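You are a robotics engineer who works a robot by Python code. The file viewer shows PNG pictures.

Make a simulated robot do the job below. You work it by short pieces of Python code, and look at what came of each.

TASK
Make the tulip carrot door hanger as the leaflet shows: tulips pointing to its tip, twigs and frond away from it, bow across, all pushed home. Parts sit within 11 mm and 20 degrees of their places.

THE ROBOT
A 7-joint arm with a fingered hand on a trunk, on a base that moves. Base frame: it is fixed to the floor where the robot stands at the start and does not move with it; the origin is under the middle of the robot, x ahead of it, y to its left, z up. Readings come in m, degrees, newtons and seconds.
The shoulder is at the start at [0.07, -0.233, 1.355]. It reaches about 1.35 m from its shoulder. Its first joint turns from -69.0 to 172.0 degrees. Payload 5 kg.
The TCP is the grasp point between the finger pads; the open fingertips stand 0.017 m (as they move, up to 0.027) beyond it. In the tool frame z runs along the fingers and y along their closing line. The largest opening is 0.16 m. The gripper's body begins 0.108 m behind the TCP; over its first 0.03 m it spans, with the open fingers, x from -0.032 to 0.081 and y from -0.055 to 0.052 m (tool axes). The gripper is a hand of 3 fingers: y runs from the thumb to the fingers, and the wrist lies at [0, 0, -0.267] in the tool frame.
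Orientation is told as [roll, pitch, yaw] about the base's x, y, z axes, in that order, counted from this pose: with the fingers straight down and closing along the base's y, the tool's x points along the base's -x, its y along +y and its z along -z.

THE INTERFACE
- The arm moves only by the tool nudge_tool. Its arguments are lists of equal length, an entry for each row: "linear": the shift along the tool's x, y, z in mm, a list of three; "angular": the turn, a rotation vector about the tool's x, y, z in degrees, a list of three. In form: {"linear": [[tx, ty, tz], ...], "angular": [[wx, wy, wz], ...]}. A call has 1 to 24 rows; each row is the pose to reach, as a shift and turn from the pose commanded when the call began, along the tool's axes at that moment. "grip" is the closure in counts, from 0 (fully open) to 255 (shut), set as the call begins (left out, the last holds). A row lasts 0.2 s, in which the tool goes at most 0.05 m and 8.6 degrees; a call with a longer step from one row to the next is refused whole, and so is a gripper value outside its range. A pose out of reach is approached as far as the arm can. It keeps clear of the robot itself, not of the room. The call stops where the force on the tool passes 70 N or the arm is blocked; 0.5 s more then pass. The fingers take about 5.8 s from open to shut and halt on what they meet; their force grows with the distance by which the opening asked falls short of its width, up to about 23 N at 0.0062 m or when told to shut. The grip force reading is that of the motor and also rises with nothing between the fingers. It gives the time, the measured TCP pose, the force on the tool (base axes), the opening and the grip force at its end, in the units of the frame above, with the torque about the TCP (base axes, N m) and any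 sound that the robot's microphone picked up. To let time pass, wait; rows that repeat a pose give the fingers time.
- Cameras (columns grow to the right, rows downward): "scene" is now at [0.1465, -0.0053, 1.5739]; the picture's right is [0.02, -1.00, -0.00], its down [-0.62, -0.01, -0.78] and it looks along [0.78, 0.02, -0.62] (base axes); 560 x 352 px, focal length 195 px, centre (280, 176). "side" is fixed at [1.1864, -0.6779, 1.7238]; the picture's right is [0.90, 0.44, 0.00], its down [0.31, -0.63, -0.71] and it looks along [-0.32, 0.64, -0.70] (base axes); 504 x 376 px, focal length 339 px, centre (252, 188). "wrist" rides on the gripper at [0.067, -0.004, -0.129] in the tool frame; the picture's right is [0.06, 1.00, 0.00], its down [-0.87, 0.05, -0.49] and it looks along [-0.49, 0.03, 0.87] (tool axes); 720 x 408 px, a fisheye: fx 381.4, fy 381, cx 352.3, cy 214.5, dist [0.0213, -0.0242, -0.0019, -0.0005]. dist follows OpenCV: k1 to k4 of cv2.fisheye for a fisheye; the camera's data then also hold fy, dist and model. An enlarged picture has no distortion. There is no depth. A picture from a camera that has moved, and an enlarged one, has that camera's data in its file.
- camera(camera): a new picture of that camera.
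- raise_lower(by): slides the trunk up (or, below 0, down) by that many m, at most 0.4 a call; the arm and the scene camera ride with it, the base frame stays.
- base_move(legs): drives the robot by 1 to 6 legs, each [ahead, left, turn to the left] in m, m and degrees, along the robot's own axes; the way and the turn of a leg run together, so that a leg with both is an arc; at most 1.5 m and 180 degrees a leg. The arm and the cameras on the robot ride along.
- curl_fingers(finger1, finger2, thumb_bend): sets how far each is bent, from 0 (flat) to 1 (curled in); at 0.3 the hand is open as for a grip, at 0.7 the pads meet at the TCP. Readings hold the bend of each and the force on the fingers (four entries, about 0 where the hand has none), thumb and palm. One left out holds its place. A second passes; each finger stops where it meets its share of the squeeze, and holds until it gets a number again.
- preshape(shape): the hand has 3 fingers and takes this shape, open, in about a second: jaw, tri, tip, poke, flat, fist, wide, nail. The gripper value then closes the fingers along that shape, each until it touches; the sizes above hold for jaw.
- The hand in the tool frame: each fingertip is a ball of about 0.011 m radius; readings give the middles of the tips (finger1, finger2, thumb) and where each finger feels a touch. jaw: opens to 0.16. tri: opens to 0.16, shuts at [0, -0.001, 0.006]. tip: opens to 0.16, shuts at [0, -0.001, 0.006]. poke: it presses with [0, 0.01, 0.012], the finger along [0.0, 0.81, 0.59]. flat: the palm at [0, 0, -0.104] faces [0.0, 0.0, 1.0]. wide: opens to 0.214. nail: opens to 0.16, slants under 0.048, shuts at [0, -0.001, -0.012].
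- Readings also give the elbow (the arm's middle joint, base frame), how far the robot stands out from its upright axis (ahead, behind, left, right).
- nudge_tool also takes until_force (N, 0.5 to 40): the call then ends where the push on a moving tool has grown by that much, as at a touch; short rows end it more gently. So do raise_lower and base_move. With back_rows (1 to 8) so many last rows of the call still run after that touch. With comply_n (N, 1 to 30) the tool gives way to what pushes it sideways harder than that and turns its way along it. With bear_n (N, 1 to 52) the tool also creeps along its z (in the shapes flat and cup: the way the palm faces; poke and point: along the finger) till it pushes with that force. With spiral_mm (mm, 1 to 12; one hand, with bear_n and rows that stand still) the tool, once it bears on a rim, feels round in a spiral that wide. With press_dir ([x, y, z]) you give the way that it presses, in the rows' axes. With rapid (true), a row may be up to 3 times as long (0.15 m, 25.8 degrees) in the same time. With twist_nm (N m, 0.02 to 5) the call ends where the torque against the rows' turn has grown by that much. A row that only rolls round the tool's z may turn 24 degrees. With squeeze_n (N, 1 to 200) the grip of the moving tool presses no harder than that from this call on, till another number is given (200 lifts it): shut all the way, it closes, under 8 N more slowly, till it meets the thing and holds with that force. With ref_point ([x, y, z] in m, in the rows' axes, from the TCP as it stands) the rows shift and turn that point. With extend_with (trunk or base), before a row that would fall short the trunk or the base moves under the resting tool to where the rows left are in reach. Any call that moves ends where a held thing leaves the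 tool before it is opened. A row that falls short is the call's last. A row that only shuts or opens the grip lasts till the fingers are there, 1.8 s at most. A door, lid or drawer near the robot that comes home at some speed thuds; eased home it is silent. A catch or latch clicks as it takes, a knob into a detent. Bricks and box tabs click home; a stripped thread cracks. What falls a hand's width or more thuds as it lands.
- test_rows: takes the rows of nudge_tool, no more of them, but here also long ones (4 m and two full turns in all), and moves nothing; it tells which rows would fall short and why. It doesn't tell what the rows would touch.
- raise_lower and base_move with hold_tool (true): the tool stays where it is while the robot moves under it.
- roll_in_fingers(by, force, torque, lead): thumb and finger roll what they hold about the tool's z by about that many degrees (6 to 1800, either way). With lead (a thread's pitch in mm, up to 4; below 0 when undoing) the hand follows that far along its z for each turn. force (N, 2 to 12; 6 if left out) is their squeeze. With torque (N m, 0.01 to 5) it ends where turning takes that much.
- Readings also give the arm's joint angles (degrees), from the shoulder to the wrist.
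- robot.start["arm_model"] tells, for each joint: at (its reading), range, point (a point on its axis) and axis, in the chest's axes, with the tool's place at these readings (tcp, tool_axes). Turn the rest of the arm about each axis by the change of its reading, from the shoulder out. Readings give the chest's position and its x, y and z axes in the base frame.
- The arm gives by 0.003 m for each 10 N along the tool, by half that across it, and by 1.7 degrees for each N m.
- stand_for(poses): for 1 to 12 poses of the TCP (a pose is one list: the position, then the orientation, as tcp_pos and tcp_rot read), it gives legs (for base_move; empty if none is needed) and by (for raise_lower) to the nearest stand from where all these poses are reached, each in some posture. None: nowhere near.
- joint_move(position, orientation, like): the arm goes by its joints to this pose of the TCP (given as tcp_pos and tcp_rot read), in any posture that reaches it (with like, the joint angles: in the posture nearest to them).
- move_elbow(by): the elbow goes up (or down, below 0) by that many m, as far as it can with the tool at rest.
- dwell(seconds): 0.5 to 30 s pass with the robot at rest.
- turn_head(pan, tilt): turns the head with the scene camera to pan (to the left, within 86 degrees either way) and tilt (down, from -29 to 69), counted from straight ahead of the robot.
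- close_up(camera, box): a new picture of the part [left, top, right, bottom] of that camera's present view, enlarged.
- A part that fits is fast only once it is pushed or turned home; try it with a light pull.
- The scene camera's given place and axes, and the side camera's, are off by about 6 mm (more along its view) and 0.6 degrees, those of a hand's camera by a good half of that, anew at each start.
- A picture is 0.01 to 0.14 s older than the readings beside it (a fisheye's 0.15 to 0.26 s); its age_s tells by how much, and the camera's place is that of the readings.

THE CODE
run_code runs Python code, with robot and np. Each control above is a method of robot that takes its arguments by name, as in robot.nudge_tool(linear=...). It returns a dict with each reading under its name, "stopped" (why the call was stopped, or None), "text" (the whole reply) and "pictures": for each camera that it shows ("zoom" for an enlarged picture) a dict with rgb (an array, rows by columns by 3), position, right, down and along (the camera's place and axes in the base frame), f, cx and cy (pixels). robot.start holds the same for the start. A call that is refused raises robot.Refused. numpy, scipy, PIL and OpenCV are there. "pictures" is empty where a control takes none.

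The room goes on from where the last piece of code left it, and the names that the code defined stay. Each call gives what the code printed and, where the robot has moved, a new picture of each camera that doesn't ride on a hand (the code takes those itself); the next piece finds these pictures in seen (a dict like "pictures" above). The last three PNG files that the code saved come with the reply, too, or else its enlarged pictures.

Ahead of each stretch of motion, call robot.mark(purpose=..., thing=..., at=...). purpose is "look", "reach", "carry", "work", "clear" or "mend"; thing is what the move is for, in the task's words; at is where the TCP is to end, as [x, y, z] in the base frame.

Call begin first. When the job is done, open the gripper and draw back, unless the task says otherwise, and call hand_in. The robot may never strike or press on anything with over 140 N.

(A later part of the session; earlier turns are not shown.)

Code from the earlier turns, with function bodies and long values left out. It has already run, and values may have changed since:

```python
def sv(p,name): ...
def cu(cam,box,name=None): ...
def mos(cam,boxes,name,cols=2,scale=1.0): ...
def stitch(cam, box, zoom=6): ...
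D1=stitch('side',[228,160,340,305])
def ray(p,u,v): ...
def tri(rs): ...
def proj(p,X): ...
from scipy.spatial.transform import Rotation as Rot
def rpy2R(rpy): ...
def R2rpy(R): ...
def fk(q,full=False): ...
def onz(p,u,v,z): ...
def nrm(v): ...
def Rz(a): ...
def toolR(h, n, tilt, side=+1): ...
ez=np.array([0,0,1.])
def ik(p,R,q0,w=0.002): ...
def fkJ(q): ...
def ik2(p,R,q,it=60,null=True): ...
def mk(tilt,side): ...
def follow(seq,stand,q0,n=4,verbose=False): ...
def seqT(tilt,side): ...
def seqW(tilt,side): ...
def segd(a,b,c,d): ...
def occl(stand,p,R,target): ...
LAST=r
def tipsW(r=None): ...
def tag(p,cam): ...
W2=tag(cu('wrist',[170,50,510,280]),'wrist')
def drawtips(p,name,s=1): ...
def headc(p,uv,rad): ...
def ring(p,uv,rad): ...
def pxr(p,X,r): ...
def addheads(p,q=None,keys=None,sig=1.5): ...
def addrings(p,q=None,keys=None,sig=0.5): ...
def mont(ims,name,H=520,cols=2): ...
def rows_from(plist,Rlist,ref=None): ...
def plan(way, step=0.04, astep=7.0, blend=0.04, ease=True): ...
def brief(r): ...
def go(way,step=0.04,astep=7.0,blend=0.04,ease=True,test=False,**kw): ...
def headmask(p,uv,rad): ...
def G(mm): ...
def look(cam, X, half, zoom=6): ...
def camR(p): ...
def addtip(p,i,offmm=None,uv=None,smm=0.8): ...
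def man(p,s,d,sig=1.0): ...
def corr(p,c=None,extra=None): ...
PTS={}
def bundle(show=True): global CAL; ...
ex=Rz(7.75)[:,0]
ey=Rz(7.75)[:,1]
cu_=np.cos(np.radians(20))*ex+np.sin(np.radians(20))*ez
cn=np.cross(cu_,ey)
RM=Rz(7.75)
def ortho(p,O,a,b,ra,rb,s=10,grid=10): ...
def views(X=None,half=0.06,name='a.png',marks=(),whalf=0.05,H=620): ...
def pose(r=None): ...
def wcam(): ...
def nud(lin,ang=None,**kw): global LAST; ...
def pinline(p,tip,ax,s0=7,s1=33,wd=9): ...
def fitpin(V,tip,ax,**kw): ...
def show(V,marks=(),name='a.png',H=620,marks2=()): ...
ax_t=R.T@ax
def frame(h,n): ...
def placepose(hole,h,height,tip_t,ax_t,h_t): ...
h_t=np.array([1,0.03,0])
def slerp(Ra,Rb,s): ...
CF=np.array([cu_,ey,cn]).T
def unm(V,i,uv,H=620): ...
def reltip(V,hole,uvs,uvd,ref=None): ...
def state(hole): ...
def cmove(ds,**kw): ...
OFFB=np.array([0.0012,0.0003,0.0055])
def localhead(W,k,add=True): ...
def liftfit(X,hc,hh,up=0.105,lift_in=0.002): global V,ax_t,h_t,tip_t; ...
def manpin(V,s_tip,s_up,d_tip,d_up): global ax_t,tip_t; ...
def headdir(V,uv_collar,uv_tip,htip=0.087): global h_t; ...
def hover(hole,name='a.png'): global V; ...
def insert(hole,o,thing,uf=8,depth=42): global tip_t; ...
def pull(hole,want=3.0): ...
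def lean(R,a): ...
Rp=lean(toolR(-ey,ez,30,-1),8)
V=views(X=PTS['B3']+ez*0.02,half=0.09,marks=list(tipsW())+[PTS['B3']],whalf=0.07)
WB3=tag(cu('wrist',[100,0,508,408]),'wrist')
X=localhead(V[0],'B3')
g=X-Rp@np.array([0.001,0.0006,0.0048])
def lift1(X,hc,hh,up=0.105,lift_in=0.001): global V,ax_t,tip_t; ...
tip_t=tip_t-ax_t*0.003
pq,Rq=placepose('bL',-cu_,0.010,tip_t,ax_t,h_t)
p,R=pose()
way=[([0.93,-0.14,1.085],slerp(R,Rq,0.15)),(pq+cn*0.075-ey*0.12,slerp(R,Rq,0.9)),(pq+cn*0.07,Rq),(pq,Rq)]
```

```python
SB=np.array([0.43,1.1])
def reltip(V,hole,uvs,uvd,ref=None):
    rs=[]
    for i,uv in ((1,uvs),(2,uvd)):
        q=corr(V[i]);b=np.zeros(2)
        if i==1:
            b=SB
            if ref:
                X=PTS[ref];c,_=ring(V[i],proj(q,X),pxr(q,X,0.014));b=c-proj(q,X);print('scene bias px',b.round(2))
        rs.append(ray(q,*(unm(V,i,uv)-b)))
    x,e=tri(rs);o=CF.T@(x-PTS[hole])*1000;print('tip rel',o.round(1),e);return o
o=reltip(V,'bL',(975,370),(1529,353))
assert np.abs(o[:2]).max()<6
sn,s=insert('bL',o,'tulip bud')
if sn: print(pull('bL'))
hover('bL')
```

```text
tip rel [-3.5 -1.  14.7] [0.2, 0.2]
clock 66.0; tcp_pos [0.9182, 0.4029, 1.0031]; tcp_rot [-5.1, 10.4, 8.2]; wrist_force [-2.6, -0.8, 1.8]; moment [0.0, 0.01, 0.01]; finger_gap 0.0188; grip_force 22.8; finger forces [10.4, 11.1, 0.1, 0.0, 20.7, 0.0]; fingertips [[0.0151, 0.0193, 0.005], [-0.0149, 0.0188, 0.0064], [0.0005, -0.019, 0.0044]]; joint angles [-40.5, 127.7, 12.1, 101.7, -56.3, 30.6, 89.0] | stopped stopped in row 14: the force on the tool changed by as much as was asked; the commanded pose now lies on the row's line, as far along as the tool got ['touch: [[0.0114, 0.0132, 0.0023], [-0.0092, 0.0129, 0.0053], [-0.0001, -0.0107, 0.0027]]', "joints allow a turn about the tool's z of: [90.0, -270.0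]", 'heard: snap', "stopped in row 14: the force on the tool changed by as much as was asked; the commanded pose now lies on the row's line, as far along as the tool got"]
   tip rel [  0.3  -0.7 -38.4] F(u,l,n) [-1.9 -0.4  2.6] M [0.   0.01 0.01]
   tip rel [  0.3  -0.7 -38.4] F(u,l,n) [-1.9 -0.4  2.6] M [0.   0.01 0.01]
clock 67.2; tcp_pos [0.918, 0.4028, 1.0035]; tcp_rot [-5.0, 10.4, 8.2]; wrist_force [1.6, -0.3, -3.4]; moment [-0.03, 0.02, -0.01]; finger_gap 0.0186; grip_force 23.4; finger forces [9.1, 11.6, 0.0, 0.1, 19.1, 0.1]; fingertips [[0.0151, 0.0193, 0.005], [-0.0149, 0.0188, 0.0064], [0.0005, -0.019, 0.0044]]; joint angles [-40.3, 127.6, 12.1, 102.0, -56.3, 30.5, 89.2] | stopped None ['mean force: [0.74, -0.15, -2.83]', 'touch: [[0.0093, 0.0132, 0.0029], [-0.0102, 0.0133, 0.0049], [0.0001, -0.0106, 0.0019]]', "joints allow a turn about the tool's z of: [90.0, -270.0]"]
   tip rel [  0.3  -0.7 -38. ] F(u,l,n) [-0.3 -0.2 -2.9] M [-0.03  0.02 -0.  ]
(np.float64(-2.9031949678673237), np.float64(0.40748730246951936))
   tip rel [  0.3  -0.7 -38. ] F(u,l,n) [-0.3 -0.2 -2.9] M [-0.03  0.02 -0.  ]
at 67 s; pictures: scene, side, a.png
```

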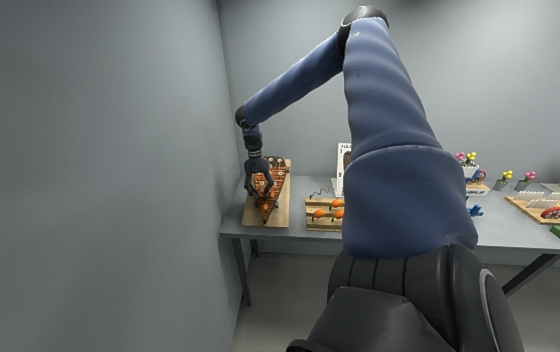

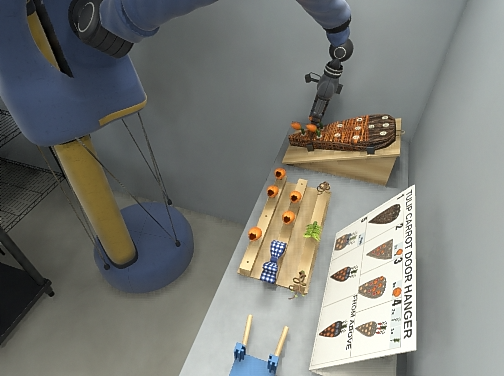

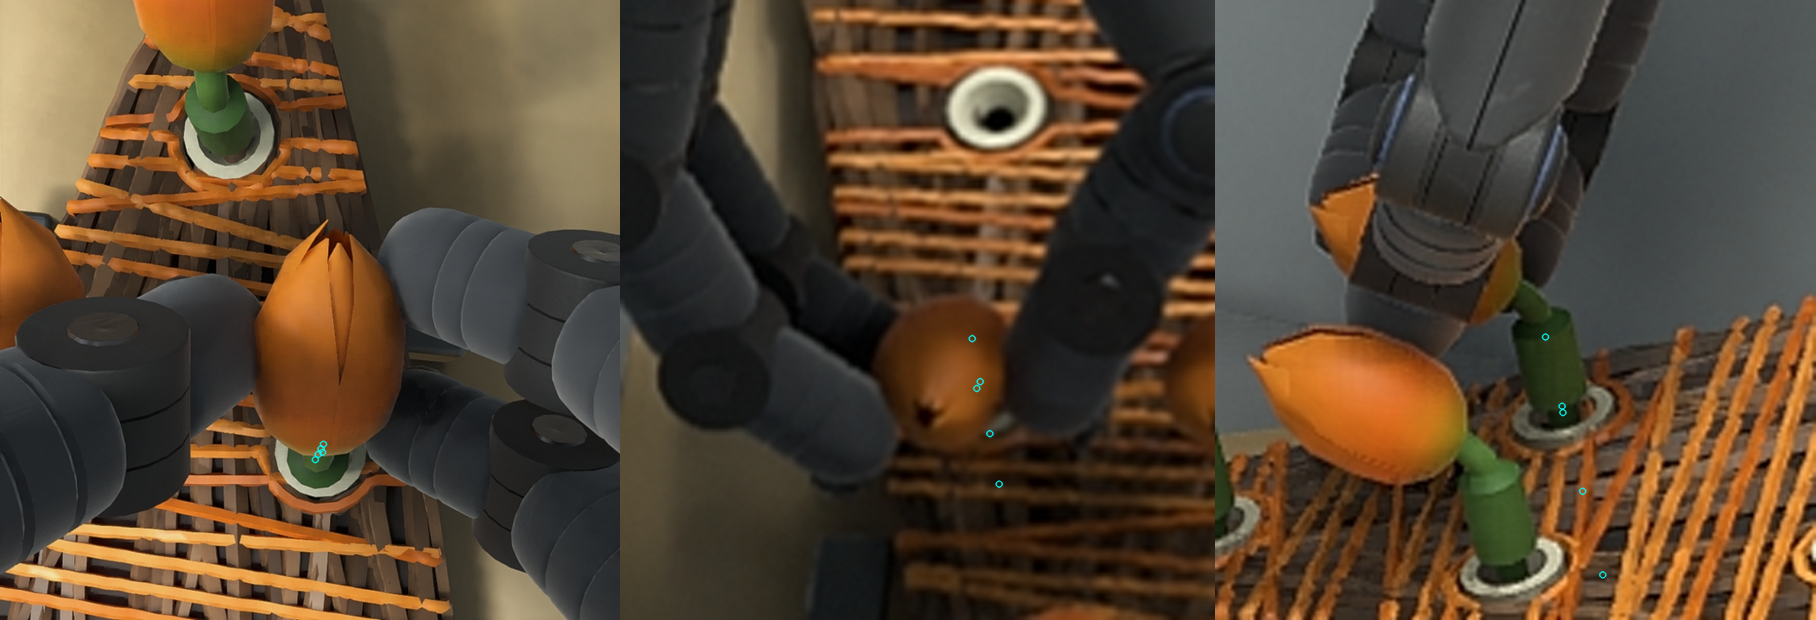

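```python
def hand(gap):
    d=(gap-34.7)/2;S=[]
    def chain(x,pts):
        for (a,b) in zip(pts[:-1],pts[1:]):
            for s in np.linspace(0,1,8): v=np.array(a)*(1-s)+np.array(b)*s;S.append([x,v[0],v[1],v[2]])
    for x in (15,-15):
        chain(x,[(25.5+d,3,10),(46+d*.85,-13,10.5),(59+d*.45,-52.5,11.5),(38,-108,12)])
        for dx in (-8,0,8): S.append([x+dx,26+d,15,1.5]);S.append([x+dx,32+d,11,1.5])
    chain(0,[(-30-d,2,11),(-40-d*.85,-18.5,12),(-62-d*.45,-54,14),(-38,-108,14)])
    for dx in (-6,0,6): S.append([dx,-34-d,14,1.5]);S.append([dx,-39-d,9,1.5])
    return np.array(S)/1000
def ellip(c,h,n,big=True):
    a=np.cos(np.radians(30))*h+np.sin(np.radians(30))*n;b=np.cross(n,h);d=np.cross(a,b)
    A,B=(0.028,0.0195) if big else (0.021,0.013)
    th,ph=np.meshgrid(np.linspace(0,np.pi,25),np.linspace(0,2*np.pi,40));th=th.reshape(-1,1);ph=ph.reshape(-1,1)
    return c+A*np.cos(th)*a+B*np.sin(th)*(np.cos(ph)*b+np.sin(ph)*d)
def clear(p,R,gap,cloud):
    S=hand(gap);C=S[:,:3]@R.T+p
    return round(float((np.linalg.norm(C[:,None]-cloud[None],axis=2)-S[:,3:]).min()*1000),1)
def tube(c,h,n,el,L,r0,r1,flat=1.0,s0=0.0):
    a=np.cos(np.radians(el))*h+np.sin(np.radians(el))*n;b=np.cross(n,h);d=np.cross(a,b)
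    s,ph=np.meshgrid(np.linspace(s0,1,30),np.linspace(0,2*np.pi,16));s=s.reshape(-1,1);ph=ph.reshape(-1,1)
    return c+L*s*a+(r0+(r1-r0)*s)*(np.cos(ph)*b+flat*np.sin(ph)*d)
def rk(a,b,z): return RM@np.array([a,b,z])/1000
CL={k:ellip(PTS[k],-ey,ez) for k in ('T1','T2','T3','T4','T5')}
CL['tw1']=tube(rk(1058.7,28,924),-ey,ez,27,0.128,0.007,0.024)
CL['tw2']=tube(rk(1058.7,-331,924),-ey,ez,27,0.128,0.007,0.024)
CL['frond']=tube(rk(1058.7,-152,924),-ey,ez,30,0.125,0.025,0.026,0.3,0.25)
bx=np.array([[a,b,z] for b in np.linspace(-62,62,25) for a in np.linspace(-1,1,5)*min(21,9+abs(b)*.35) for z in np.linspace(930,948+min(22,abs(b)*.5),4)])
CL['bow']=(bx+[979,-331,0])@RM.T/1000
def onc(k): return PTS[k]+cn*0.043-cu_*0.0265
OFFT=np.array([0.001,0.0005,0.004])
Ls=list(range(-35,36,5));print('lean ',Ls)
for k,nb in (('tL','tR'),('tR','tL'),('uM','uR'),('uM','uL')):
    out=[]
    for a in Ls:
        R=lean(toolR(-cu_,cn,30,-1),a);out.append(clear(onc(k)-R@OFFT,R,32,ellip(onc(nb),-cu_,cn)))
    print(k,'next to',nb,out)
for k,nb in (('T1','T4'),('T2','T4'),('T3','bow'),('T4','T2'),('T4','tw1'),('T5','frond')):
    out=[]
    for a in Ls:
        R=lean(toolR(-ey,ez,30,-1),a);out.append(clear(PTS[k]-R@OFFT,R,44,CL[nb]))
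    print(k,'next to',nb,out)
st=(0.109,0.10,63.1,1.3545)
for a in (25,-30):
    Ra=lean(toolR(-ey,ez,30,-1),a);Rb=lean(toolR(-cu_,cn,30,-1),a)
    print(a,follow([(PTS['T1'],Ra),(PTS['T1']+ez*.12,Ra),(onc('uL')+cn*.12,Rb),(onc('uL'),Rb)],st,np.array([-20,125,-20,115,-60,10,0.]),verbose=True))
```

```text
lean  [-35, -30, -25, -20, -15, -10, -5, 0, 5, 10, 15, 20, 25, 30, 35]
tL next to tR [-12.3, -10.9, -10.9, -11.6, -10.5, -6.6, -3.4, -0.6, 1.7, 2.7, 3.5, 5.1, 7.0, 8.5, 10.2]
tR next to tL [14.5, 13.0, 11.7, 10.7, 7.5, 4.1, 0.2, -3.3, -6.5, -9.4, -9.8, -9.5, -9.0, -10.2, -10.0]
uM next to uR [-10.5, -12.3, -11.6, -11.1, -10.8, -9.3, -6.8, -4.2, -2.0, -0.7, -0.2, 1.2, 3.3, 4.8, 6.4]
uM next to uL [10.9, 9.1, 8.0, 7.0, 4.5, 1.3, -2.2, -5.5, -9.5, -9.7, -9.7, -9.6, -9.7, -10.1, -9.9]
T1 next to T4 [52.9, 55.5, 57.5, 57.7, 58.3, 59.2, 60.5, 61.9, 63.2, 64.7, 66.6, 68.7, 70.9, 73.3, 75.8]
T2 next to T4 [-10.5, -12.3, -12.1, -10.2, -5.5, -1.0, 3.1, 6.4, 9.0, 10.1, 11.1, 13.0, 15.2, 17.1, 19.2]
T3 next to bow [-11.2, -7.6, -5.8, -5.6, -3.5, -0.8, 1.9, 4.3, 6.6, 8.8, 8.3, 9.5, 12.1, 13.2, 14.9]
T4 next to T2 [23.4, 21.4, 19.8, 18.1, 14.4, 10.4, 6.3, 2.7, -0.6, -3.1, -6.0, -9.6, -10.6, -9.9, -9.7]
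T4 next to tw1 [-11.9, -12.7, -10.4, -10.4, -9.7, -11.3, -12.0, -8.7, -2.7, 2.6, 7.4, 11.5, 15.3, 17.1, 17.4]
T5 next to frond [-10.8, -6.9, -2.9, 0.4, 3.4, 5.9, 8.2, 8.9, 9.8, 12.1, 14.1, 16.1, 18.7, 21.7, 24.9]
[-41. 130.  -7. 132. -66. -22.  19.] [0.85 0.1  1.6 ]
[-23. 134. -13. 136. -69. -12.  14.] [0.79 0.03 1.7 ]
[-49. 150.   8.  76. -79.  53.  64.] [0.76 0.28 1.65]
[-60. 148.  10.  69. -73.  50.  66.] [0.8  0.31 1.57]
25 [np.float64(12.045872165788893), np.float64(7.589474701354419), np.float64(-3.3352267725286424), np.float64(-2.5133001358450997)]
[-47. 130. -10. 100. -62.  45. -11.] [0.86 0.11 1.58]
[-35. 136. -17. 103. -67.  52. -17.] [0.81 0.1  1.66]
[-15. 109.   8.  97. -51.  35.  83.] [ 0.85 -0.11  1.53]
[-31. 110.   9.  91. -38.  34.  82.] [ 0.87 -0.07  1.51]
-30 [np.float64(17.263951131064317), np.float64(11.231497683929774), np.float64(15.014303303308736), np.float64(35.25111332324871)]
at 67 s; pictures: none, as the robot has not moved
```

```python
tw=[]
for a,b in (((539,207),(889,1070)),((535,170),(973,1063)),((554,152),(1048,1063))):
    x,e=tri([ray(corr(D1),*a),ray(corr(W2),b[0]/2,b[1]/2)]);tw.append(x);print((RM.T@x*1000).round(0),e)
tw=np.array(tw)
for tilt in (20,30):
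  for gap in (42,44):
    print(tilt,gap,[(a,clear(PTS['T4']-lean(toolR(-ey,ez,tilt,-1),a)@OFFT,lean(toolR(-ey,ez,tilt,-1),a),gap,tw),clear(PTS['T4']-lean(toolR(-ey,ez,tilt,-1),a)@OFFT,lean(toolR(-ey,ez,tilt,-1),a),gap,CL['T2'])) for a in (-5,-2,0,3)])
```

```text
[1047.  -85.  977.] [0.2, 0.2]
[1039.  -54.  972.] [0.5, 0.5]
[1044.  -18.  952.] [1.9, 1.9]
20 42 [(-5, 2.1, 6.5), (-2, 5.0, 4.3), (0, 6.7, 2.9), (3, 9.6, 1.1)]
20 44 [(-5, 1.7, 5.8), (-2, 4.4, 3.6), (0, 6.2, 2.2), (3, 9.1, 0.3)]
30 42 [(-5, 3.1, 6.9), (-2, 3.6, 4.7), (0, 4.4, 3.4), (3, 6.1, 1.3)]
30 44 [(-5, 3.1, 6.3), (-2, 3.5, 4.0), (0, 4.3, 2.7), (3, 5.8, 0.6)]
at 67 s; pictures: none, as the robot has not moved
```

```python
bw=[]
for a,b in (((262,488),(393,685)),((352,497),(377,791)),((272,479),(472,680)),((207,645),(122,618)),((191,715),(80,575)),((278,742),(75,688)),((275,595),(268,684))):
    x,e=tri([ray(corr(D1),*a),ray(corr(W2),b[0]/2,b[1]/2)]);bw.append(x);print((RM.T@x*1000).round(0),e)
p,R=pose()
robot.mark(purpose='clear',thing='tulip bud',at=(p-R[:,2]*0.05).tolist())
cmove([[0,1,-1.0]]*2,grip=G(30))
p,R=pose()
go([(p-R[:,2]*0.04,R)],step=0.025,ease=False)
Rp=toolR(-ey,ez,30,-1)
g=PTS['T2']-Rp@OFFT
robot.mark(purpose='reach',thing='tulip',at=g.tolist())
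way=[(p-R[:,2]*0.065-ey*0.02,slerp(R,Rp,0.05)),([0.9,0.16,1.06],slerp(R,Rp,0.85)),(g-Rp[:,2]*0.09,Rp),(g-Rp[:,2]*0.045,Rp)]
go(way,blend=0.03,grip=G(45))
V=views(X=PTS['T2']+ez*0.02,half=0.09,marks=list(tipsW())+[PTS['T2']],whalf=0.07)
X=localhead(V[0],'T2')
```

```text
[ 959. -287.  960.] [0.2, 0.2]
[ 999. -284.  965.] [2.2, 2.2]
[ 959. -264.  938.] [0.2, 0.2]
[ 961. -374.  961.] [1.0, 1.0]
[ 960. -396.  938.] [0.2, 0.2]
[1000. -396.  938.] [1.1, 1.1]
[ 978. -330.  944.] [0.2, 0.2]
clock 68.1; tcp_pos [0.9167, 0.4052, 1.0045]; tcp_rot [-5.0, 10.4, 8.2]; wrist_force [0.5, -0.6, -0.4]; moment [0.01, 0.0, -0.03]; finger_gap 0.0262; grip_force 0.0; finger forces [0.0, 0.0, 0.1, 0.0, 0.0, 0.0]; fingertips [[0.015, 0.0237, 0.0056], [-0.0151, 0.0243, 0.0062], [0.0001, -0.0243, 0.0052]]; joint angles [-40.4, 127.7, 12.2, 101.9, -56.3, 30.5, 89.2] | stopped None ["joints allow a turn about the tool's z of: [90.0, -270.0]"]
clock 69.5; tcp_pos [0.9245, 0.4091, 1.0449]; tcp_rot [-5.0, 10.4, 8.2]; wrist_force [0.2, 0.2, 0.9]; moment [0.01, 0.0, 0.01]; finger_gap 0.0291; grip_force 0.1; finger forces [0.1, 0.0, 0.0, 0.0, 0.1, 0.1]; fingertips [[0.0151, 0.0249, 0.0065], [-0.0155, 0.0262, 0.0068], [-0.0004, -0.0264, 0.0049]]; joint angles [-37.4, 128.9, 11.8, 100.8, -58.6, 33.6, 87.8] | stopped None ["joints allow a turn about the tool's z of: [90.0, -270.0]"]
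   err mm [ 1.2 -0.   1.6] deg [ 0.  0. -0.]
clock 73.6; tcp_pos [0.9039, 0.06, 0.9903]; tcp_rot [-0.1, 30.2, 97.6]; wrist_force [-0.7, 0.0, -0.5]; moment [0.03, 0.0, -0.03]; finger_gap 0.0443; grip_force 0.0; finger forces [0.0, 0.1, 0.1, 0.0, 0.0, 0.0]; fingertips [[0.0142, 0.0332, 0.0068], [-0.0151, 0.0331, 0.0077], [-0.0008, -0.0346, 0.0055]]; joint angles [-23.2, 130.2, -23.2, 123.4, -60.2, 8.6, -0.7] | stopped None ["joints allow a turn about the tool's z of: [170.0, -170.0]"]
   err mm [-1.  -0.  -0.3] deg [-0.2 -0.1 -0.1]
local-global mm [ 0.5 -0.3  0. ]
at 74 s; pictures: scene, side, a.png
```

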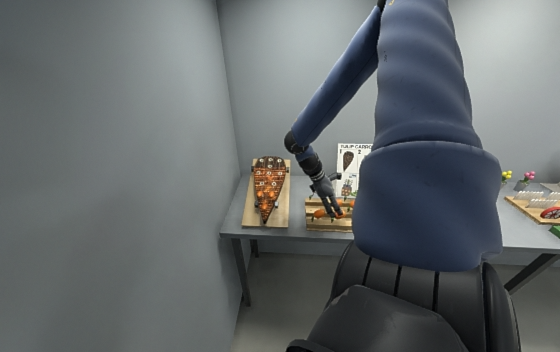

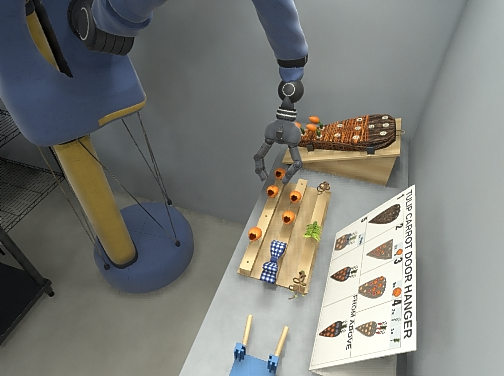

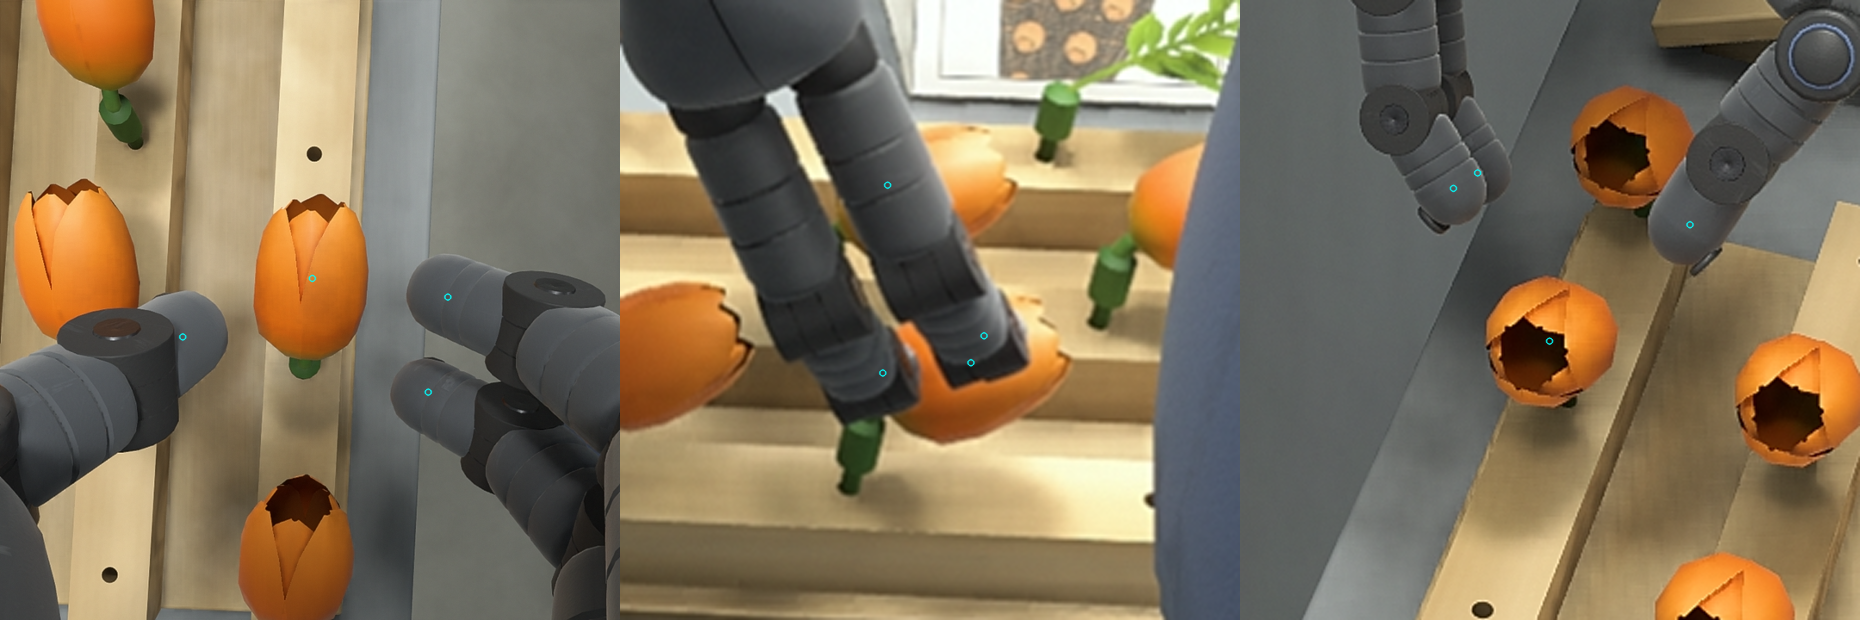

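```python
OFFT=np.array([0.001,0.0,0.004])
def grab(X,Rp,thing,hole):
    g=X-Rp@OFFT
    r=go([(g,Rp)],step=0.02)
    assert max(r['finger forces'])<2
    nud([[0,0,0]],grip=255)
    assert 0.025<LAST['finger_gap']<0.038
    robot.mark(purpose='carry',thing=thing,at=(onc(hole)+cn*0.004).tolist())
    lift1(X,0.0265,0.052,up=0.11,lift_in=0.0)
grab(X,Rp,'tulip','tL')
```

```text
clock 74.7; tcp_pos [0.9061, 0.0382, 0.9512]; tcp_rot [0.1, 29.7, 97.6]; wrist_force [0.9, 0.6, 0.4]; moment [-0.01, -0.03, 0.01]; finger_gap 0.0443; grip_force 0.1; finger forces [0.1, 0.1, 0.0, 0.1, 0.0, 0.0]; fingertips [[0.0142, 0.0332, 0.0068], [-0.0151, 0.0331, 0.0077], [-0.0008, -0.0346, 0.0055]]; joint angles [-24.9, 126.9, -25.1, 122.3, -58.7, 4.9, -1.7] | stopped None ["joints allow a turn about the tool's z of: [170.0, -170.0]"]
   err mm [-1.3  0.4 -0.8] deg [ 0.3  0.2 -0.2]
clock 75.9; tcp_pos [0.9077, 0.0379, 0.9504]; tcp_rot [0.0, 29.7, 97.6]; wrist_force [1.3, -0.2, -0.7]; moment [-0.04, -0.05, -0.04]; finger_gap 0.0302; grip_force 23.3; finger forces [9.1, 10.2, 0.1, 0.0, 19.8, 0.0]; fingertips [[0.0146, 0.0245, 0.0054], [-0.0147, 0.0253, 0.0055], [-0.0002, -0.0274, 0.0041]]; joint angles [-25.0, 126.8, -25.0, 122.2, -58.7, 4.8, -1.7] | stopped None ['mean force: [0.18, -0.04, 0.18]', 'touch: [[0.0118, 0.0157, 0.0044], [-0.0134, 0.0179, 0.0055], [-0.0002, -0.018, 0.0063]]', "joints allow a turn about the tool's z of: [170.0, -170.0]"]
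clock 78.0; tcp_pos [0.9073, 0.0387, 1.0575]; tcp_rot [0.0, 29.7, 97.6]; wrist_force [0.4, 0.0, 1.1]; moment [0.0, 0.0, 0.0]; finger_gap 0.0302; grip_force 23.5; finger forces [9.4, 10.7, 0.0, 0.0, 19.9, 0.0]; fingertips [[0.0146, 0.0245, 0.0054], [-0.0147, 0.0253, 0.0055], [-0.0002, -0.0274, 0.0041]]; joint angles [-11.8, 132.5, -28.3, 124.8, -64.3, 12.7, -6.0] | stopped None ['touch: [[0.012, 0.0158, 0.0051], [-0.0133, 0.0175, 0.0049], [-0.0003, -0.0176, 0.0062]]', "joints allow a turn about the tool's z of: [180.0, -170.0]"]
   err mm [ 0.   1.1 -1.3] deg [0. 0. 0.]
(55, 5.5, np.float64(2.0))
in hand [-0.0612  0.0005  0.0597] [ 0.4955 -0.0367 -0.8678] nominal [-0.0612 -0.0003  0.0597] [ 0.4959  0.001  -0.8684]
at 78 s; pictures: scene, side, a.png
```

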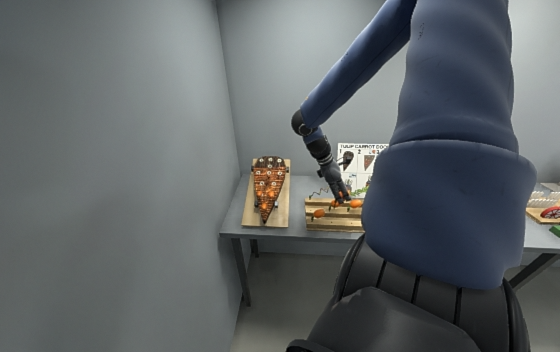

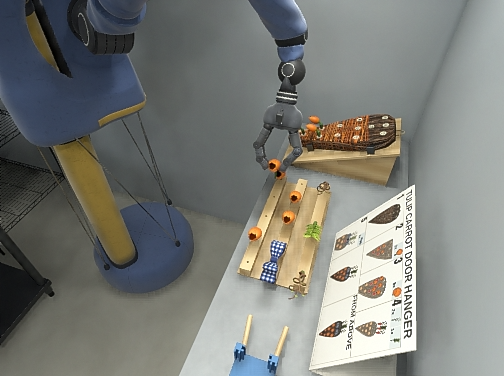

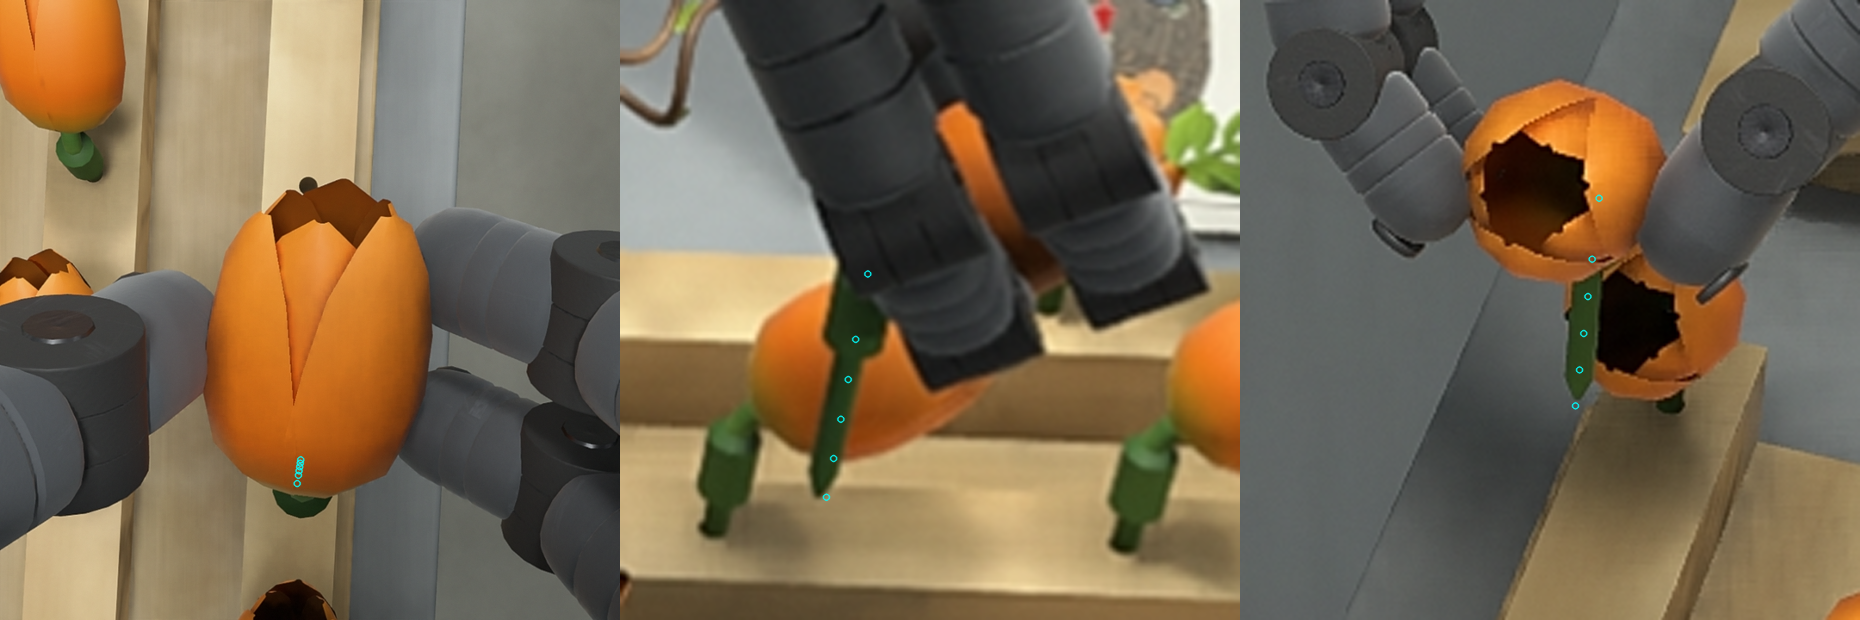

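```python
manpin(V,(819,497),(847,362),(1579,401),(1587,282));headdir(V,(301,490),(330,205),0.095)
def carry(hole,high=0.075,h=None):
    pq,Rq=placepose(hole,-cu_ if h is None else h,0.010,tip_t,ax_t,h_t);p,R=pose()
    v2=pq+cn*high-ey*0.10;v1=p+(v2-p)*0.25;v1[2]=p[2]+max(0.03,(v2[2]-p[2])*0.55)
    way=[(v1,slerp(R,Rq,0.2)),(v2,slerp(R,Rq,0.85)),(pq+cn*(high-0.008),Rq),(pq,Rq)]
    lin,ang=plan(way,blend=0.025);t=robot.test_rows(linear=lin,angular=ang)['text'];print(len(lin),t[:200])
    assert t.startswith('every row')
    go(way,blend=0.025);hover(hole)
carry('tL',0.06)
```

```text
in hand [-0.0623  0.      0.0592] [ 0.502  -0.0036 -0.8649] [0.2, 0.2]
collar off [-0.5 -0.4 -0.3] h_t [0.8647 0.0207 0.5018] 0.04816577008078272
17 every row is in reach
fingertips at the last pose, as now bent (base frame): [[0.936, 0.434, 1.072], [0.965, 0.439, 1.066], [0.959, 0.386, 1.072]]
clock 81.9; tcp_pos [0.9556, 0.4139, 1.0757]; tcp_rot [-0.9, 10.2, 9.0]; wrist_force [0.0, -0.1, 0.3]; moment [-0.02, 0.01, -0.01]; finger_gap 0.03; grip_force 23.2; finger forces [9.3, 10.5, 0.0, 0.0, 20.0, 0.1]; fingertips [[0.0146, 0.0245, 0.0054], [-0.0147, 0.0253, 0.0055], [-0.0002, -0.0274, 0.0041]]; joint angles [-34.9, 125.9, 13.2, 97.2, -61.5, 34.8, 82.6] | stopped None ['touch: [[0.0119, 0.0165, 0.0048], [-0.0131, 0.0182, 0.0052], [0.0003, -0.0183, 0.0058]]', "joints allow a turn about the tool's z of: [90.0, -270.0]"]
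   err mm [-1.1  1.3  1.5] deg [-0.2  0.   0.3]
   tip rel [-0.4  1.5 11.7] F(u,l,n) [ 0.1 -0.1  0.3] M [-0.02  0.01 -0.  ]
at 82 s; pictures: scene, side, a.png
```

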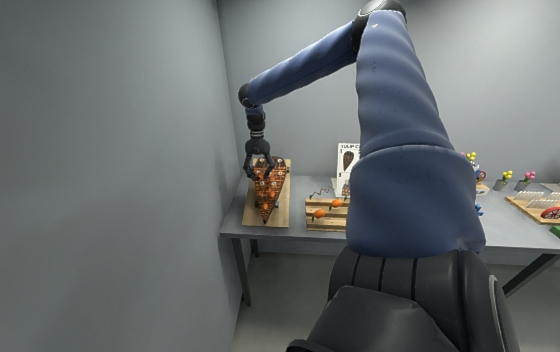

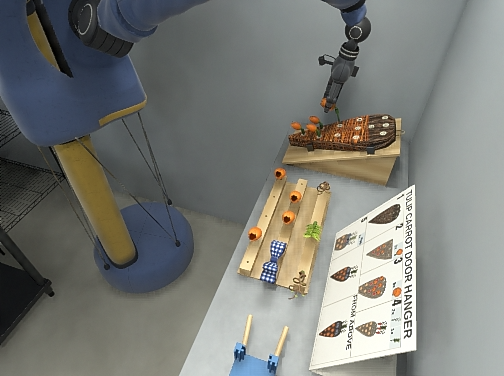

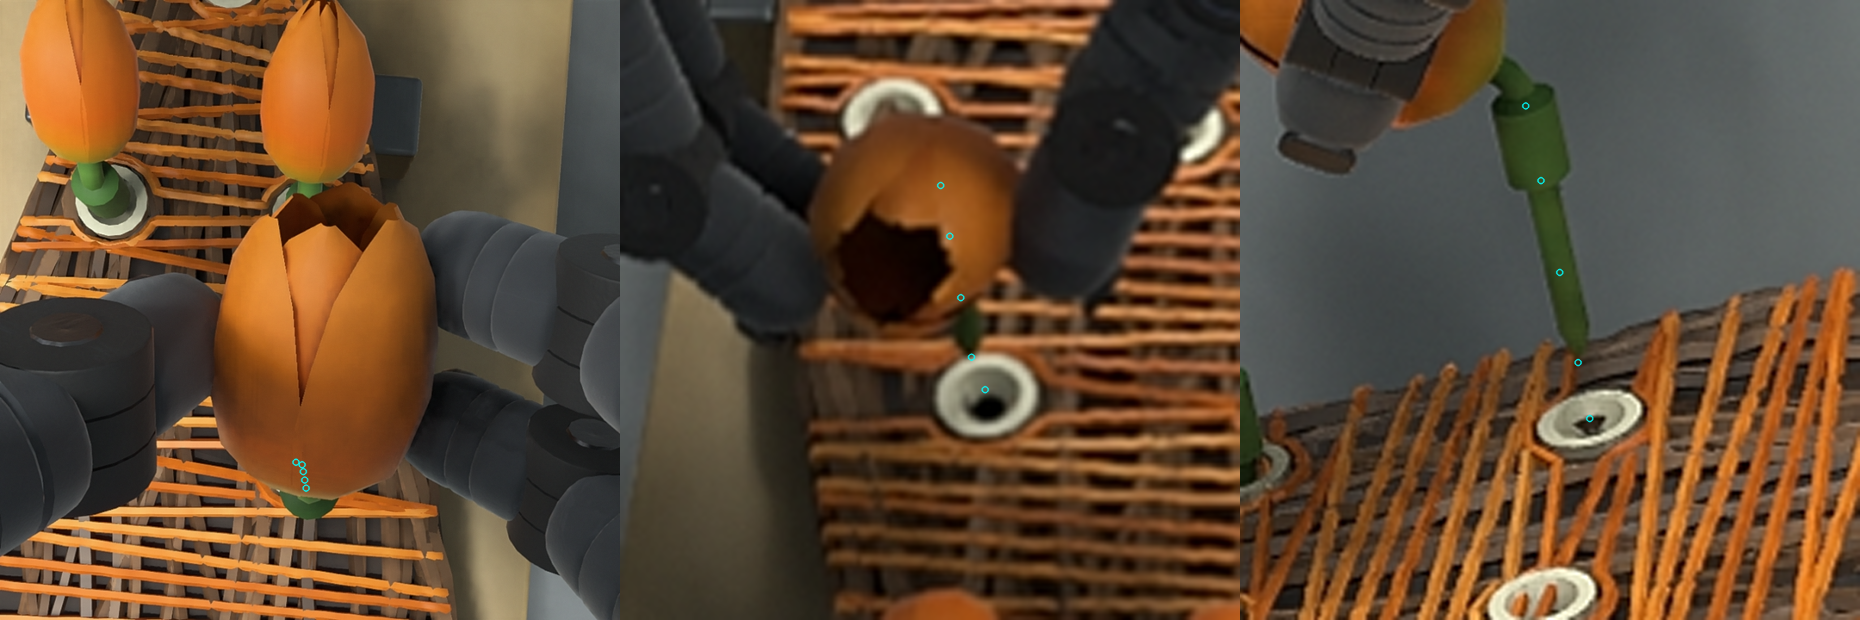

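```python
def finish(hole,uvs,uvd,thing):
    o=reltip(V,hole,uvs,uvd)
    assert np.abs(o[:2]).max()<6 and 5<o[2]<18
    sn,s=insert(hole,o,thing)
    if sn: print(pull(hole))
    hover(hole)
finish('tL',(971,355),(1579,358),'tulip')
```

```text
tip rel [ 0.2  1.7 12.7] [0.3, 0.3]
clock 85.4; tcp_pos [0.9723, 0.4136, 1.0282]; tcp_rot [-0.6, 10.2, 9.2]; wrist_force [-1.9, 3.0, 1.6]; moment [0.04, -0.02, 0.05]; finger_gap 0.0301; grip_force 22.6; finger forces [11.5, 11.8, 0.0, 0.0, 20.2, 0.1]; fingertips [[0.0146, 0.0245, 0.0054], [-0.0147, 0.0253, 0.0055], [-0.0002, -0.0274, 0.0041]]; joint angles [-39.8, 125.3, 13.4, 94.9, -58.2, 33.3, 81.8] | stopped stopped in row 14: the force on the tool changed by as much as was asked; the commanded pose now lies on the row's line, as far along as the tool got ['touch: [[0.013, 0.0168, 0.0046], [-0.0135, 0.0182, 0.005], [0.0001, -0.0181, 0.0057]]', "joints allow a turn about the tool's z of: [90.0, -270.0]", 'heard: snap', "stopped in row 14: the force on the tool changed by as much as was asked; the commanded pose now lies on the row's line, as far along as the tool got"]
   tip rel [ -0.5  -1.3 -36.1] F(u,l,n) [-0.8  3.2  2. ] M [ 0.05 -0.03  0.03]
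   tip rel [ -0.5  -1.3 -36.1] F(u,l,n) [-0.8  3.2  2. ] M [ 0.05 -0.03  0.03]
clock 86.3; tcp_pos [0.9722, 0.4136, 1.0284]; tcp_rot [-0.6, 10.1, 9.2]; wrist_force [0.4, 4.4, -3.0]; moment [0.05, -0.03, 0.09]; finger_gap 0.0302; grip_force 23.3; finger forces [11.1, 12.2, 0.1, 0.0, 19.2, 0.0]; fingertips [[0.0146, 0.0245, 0.0054], [-0.0147, 0.0253, 0.0055], [-0.0001, -0.0254, 0.0037]]; joint angles [-39.6, 125.2, 13.4, 95.1, -58.3, 33.1, 81.9] | stopped None ['mean force: [-0.42, 3.68, -2.01]', 'touch: [[0.012, 0.0177, 0.005], [-0.0135, 0.0177, 0.0049], [-0.0004, -0.0184, 0.0062]]', "joints allow a turn about the tool's z of: [90.0, -270.0]"]
   tip rel [ -0.4  -1.4 -35.9] F(u,l,n) [-0.6  3.7 -1.9] M [ 0.07 -0.04  0.07]
(np.float64(-1.9161737903178802), np.float64(0.19904622328725452))
   tip rel [ -0.4  -1.4 -35.9] F(u,l,n) [-0.6  3.7 -1.9] M [ 0.07 -0.04  0.07]
at 86 s; pictures: scene, side, a.png
```

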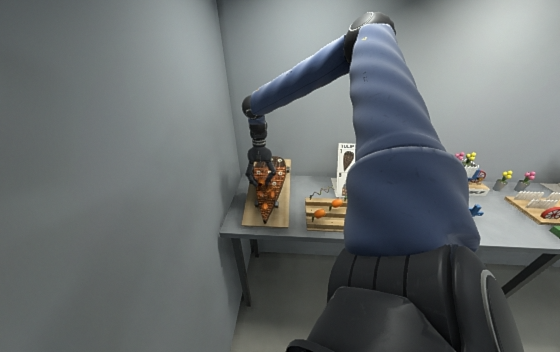

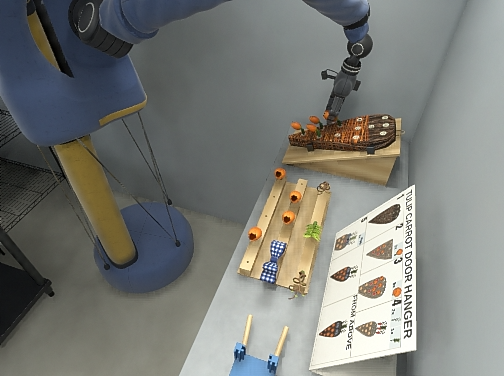

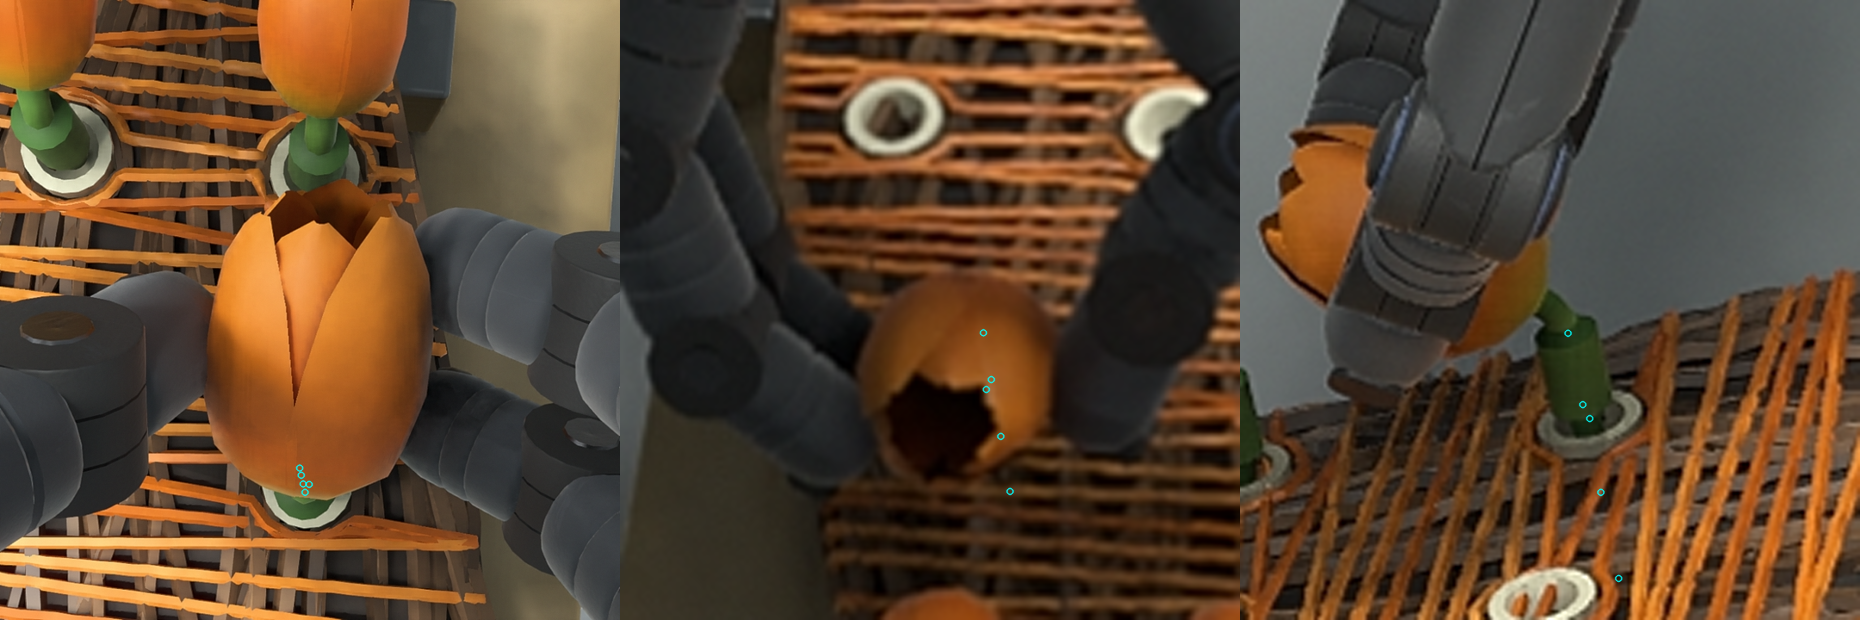

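```python
bx=[[a,b,z] for b in np.linspace(-68,68,35) for a in np.linspace(-1,1,5)*min(21,9+abs(b)*.3) for z in (928,938,948)]
bx+=[[a,b,z] for b in np.linspace(-47,47,25) for a in np.linspace(-1,1,5)*min(21,9+abs(b)*.3) for z in (945+abs(b)*.3,947+abs(b)*.47)]
CL['bow']=(np.array(bx)+[979,-330,0])@RM.T/1000
for tilt in (30,36):
    for a in (-9,-11,-13):
        R=lean(toolR(-ey,ez,tilt,-1),a);R2=lean(toolR(-cu_,cn,tilt,-1),a)
        print(tilt,a,clear(PTS['T3']-R@OFFT,R,44,CL['bow']),min(clear(PTS['T3']-R@OFFT-R[:,2]*s,R,44,CL['T5']) for s in (0,.02,.04)),clear(onc('tR')-R2@OFFT,R2,32,ellip(onc('tL'),-cu_,cn)),clear(onc('tR')-R2@OFFT,R2,39,ellip(onc('tL'),-cu_,cn)))
def nextpick(k,Rp,open_mm=42,side=0.0,thing='tulip'):
    global V,X
    p,R=pose()
    robot.mark(purpose='clear',thing=thing,at=(p-R[:,2]*0.045).tolist())
    cmove([[0,side,-0.8]]*2,grip=G(open_mm))
    p,R=pose();print('   forces after opening',LAST['finger forces'])
    if open_mm<44: go([(p-R[:,2]*0.035,R)],step=0.02,ease=False)
    g=PTS[k]-Rp@OFFT
    robot.mark(purpose='reach',thing='tulip',at=g.tolist())
    v1=p-R[:,2]*0.065;v3=g-Rp[:,2]*0.095;v2=v1+(v3-v1)*0.62;v2[2]=max(v2[2],v3[2])+0.015
    way=[(v1,R),(v2,slerp(R,Rp,0.8)),(v3,Rp),(g-Rp[:,2]*0.045,Rp)]
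    lin,ang=plan(way,blend=0.03);t=robot.test_rows(linear=lin,angular=ang)['text'];print(len(lin),t[:200]);assert t.startswith('every row')
    go(way,blend=0.03,grip=G(44))
    V=views(X=PTS[k]+ez*0.02,half=0.09,marks=list(tipsW())+[PTS[k]],whalf=0.07)
    X=localhead(V[0],k)
Rp=lean(toolR(-ey,ez,34,-1),-11)
nextpick('T3',Rp,44,side=1)
```

```text
30 -9 1.4 34.6 3.1 1.2
30 -11 0.4 34.5 4.5 2.7
30 -13 -0.9 34.6 5.9 4.1
36 -9 1.0 29.7 3.2 1.4
36 -11 -0.1 29.6 4.7 2.9
36 -13 -1.3 29.5 6.2 4.3
clock 87.7; tcp_pos [0.9719, 0.414, 1.0287]; tcp_rot [-0.9, 10.1, 9.0]; wrist_force [0.1, 0.1, 0.2]; moment [0.0, 0.0, -0.02]; finger_gap 0.0437; grip_force 0.1; finger forces [0.1, 0.1, 0.0, 0.0, 0.0, 0.0]; fingertips [[0.0146, 0.0327, 0.0066], [-0.0145, 0.0331, 0.0076], [0.0006, -0.0332, 0.0042]]; joint angles [-39.7, 125.3, 13.5, 95.0, -58.3, 33.2, 82.0] | stopped None ["joints allow a turn about the tool's z of: [90.0, -270.0]"]
   forces after opening [0.1, 0.1, 0.0, 0.0, 0.0, 0.0]
20 every row is in reach
fingertips at the last pose, as now bent (base frame): [[0.903, -0.131, 0.995], [0.9, -0.107, 0.978], [0.967, -0.117, 0.978]]
clock 92.1; tcp_pos [0.9345, -0.1162, 0.9881]; tcp_rot [10.9, 33.9, 97.6]; wrist_force [0.2, -0.1, 0.3]; moment [0.0, 0.01, 0.02]; finger_gap 0.0437; grip_force 0.1; finger forces [0.0, 0.0, 0.1, 0.0, 0.0, 0.0]; fingertips [[0.0151, 0.0328, 0.0061], [-0.0145, 0.0331, 0.0076], [0.0002, -0.0344, 0.0047]]; joint angles [-18.5, 130.2, -45.4, 115.0, -53.5, 16.0, -16.8] | stopped None ["joints allow a turn about the tool's z of: [190.0, -160.0]"]
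   err mm [-3.  -1.1  1.1] deg [ 0.1 -0.1 -0.1]
local-global mm [-0.9 -1.3  0. ]
at 92 s; pictures: scene, side, a.png
```

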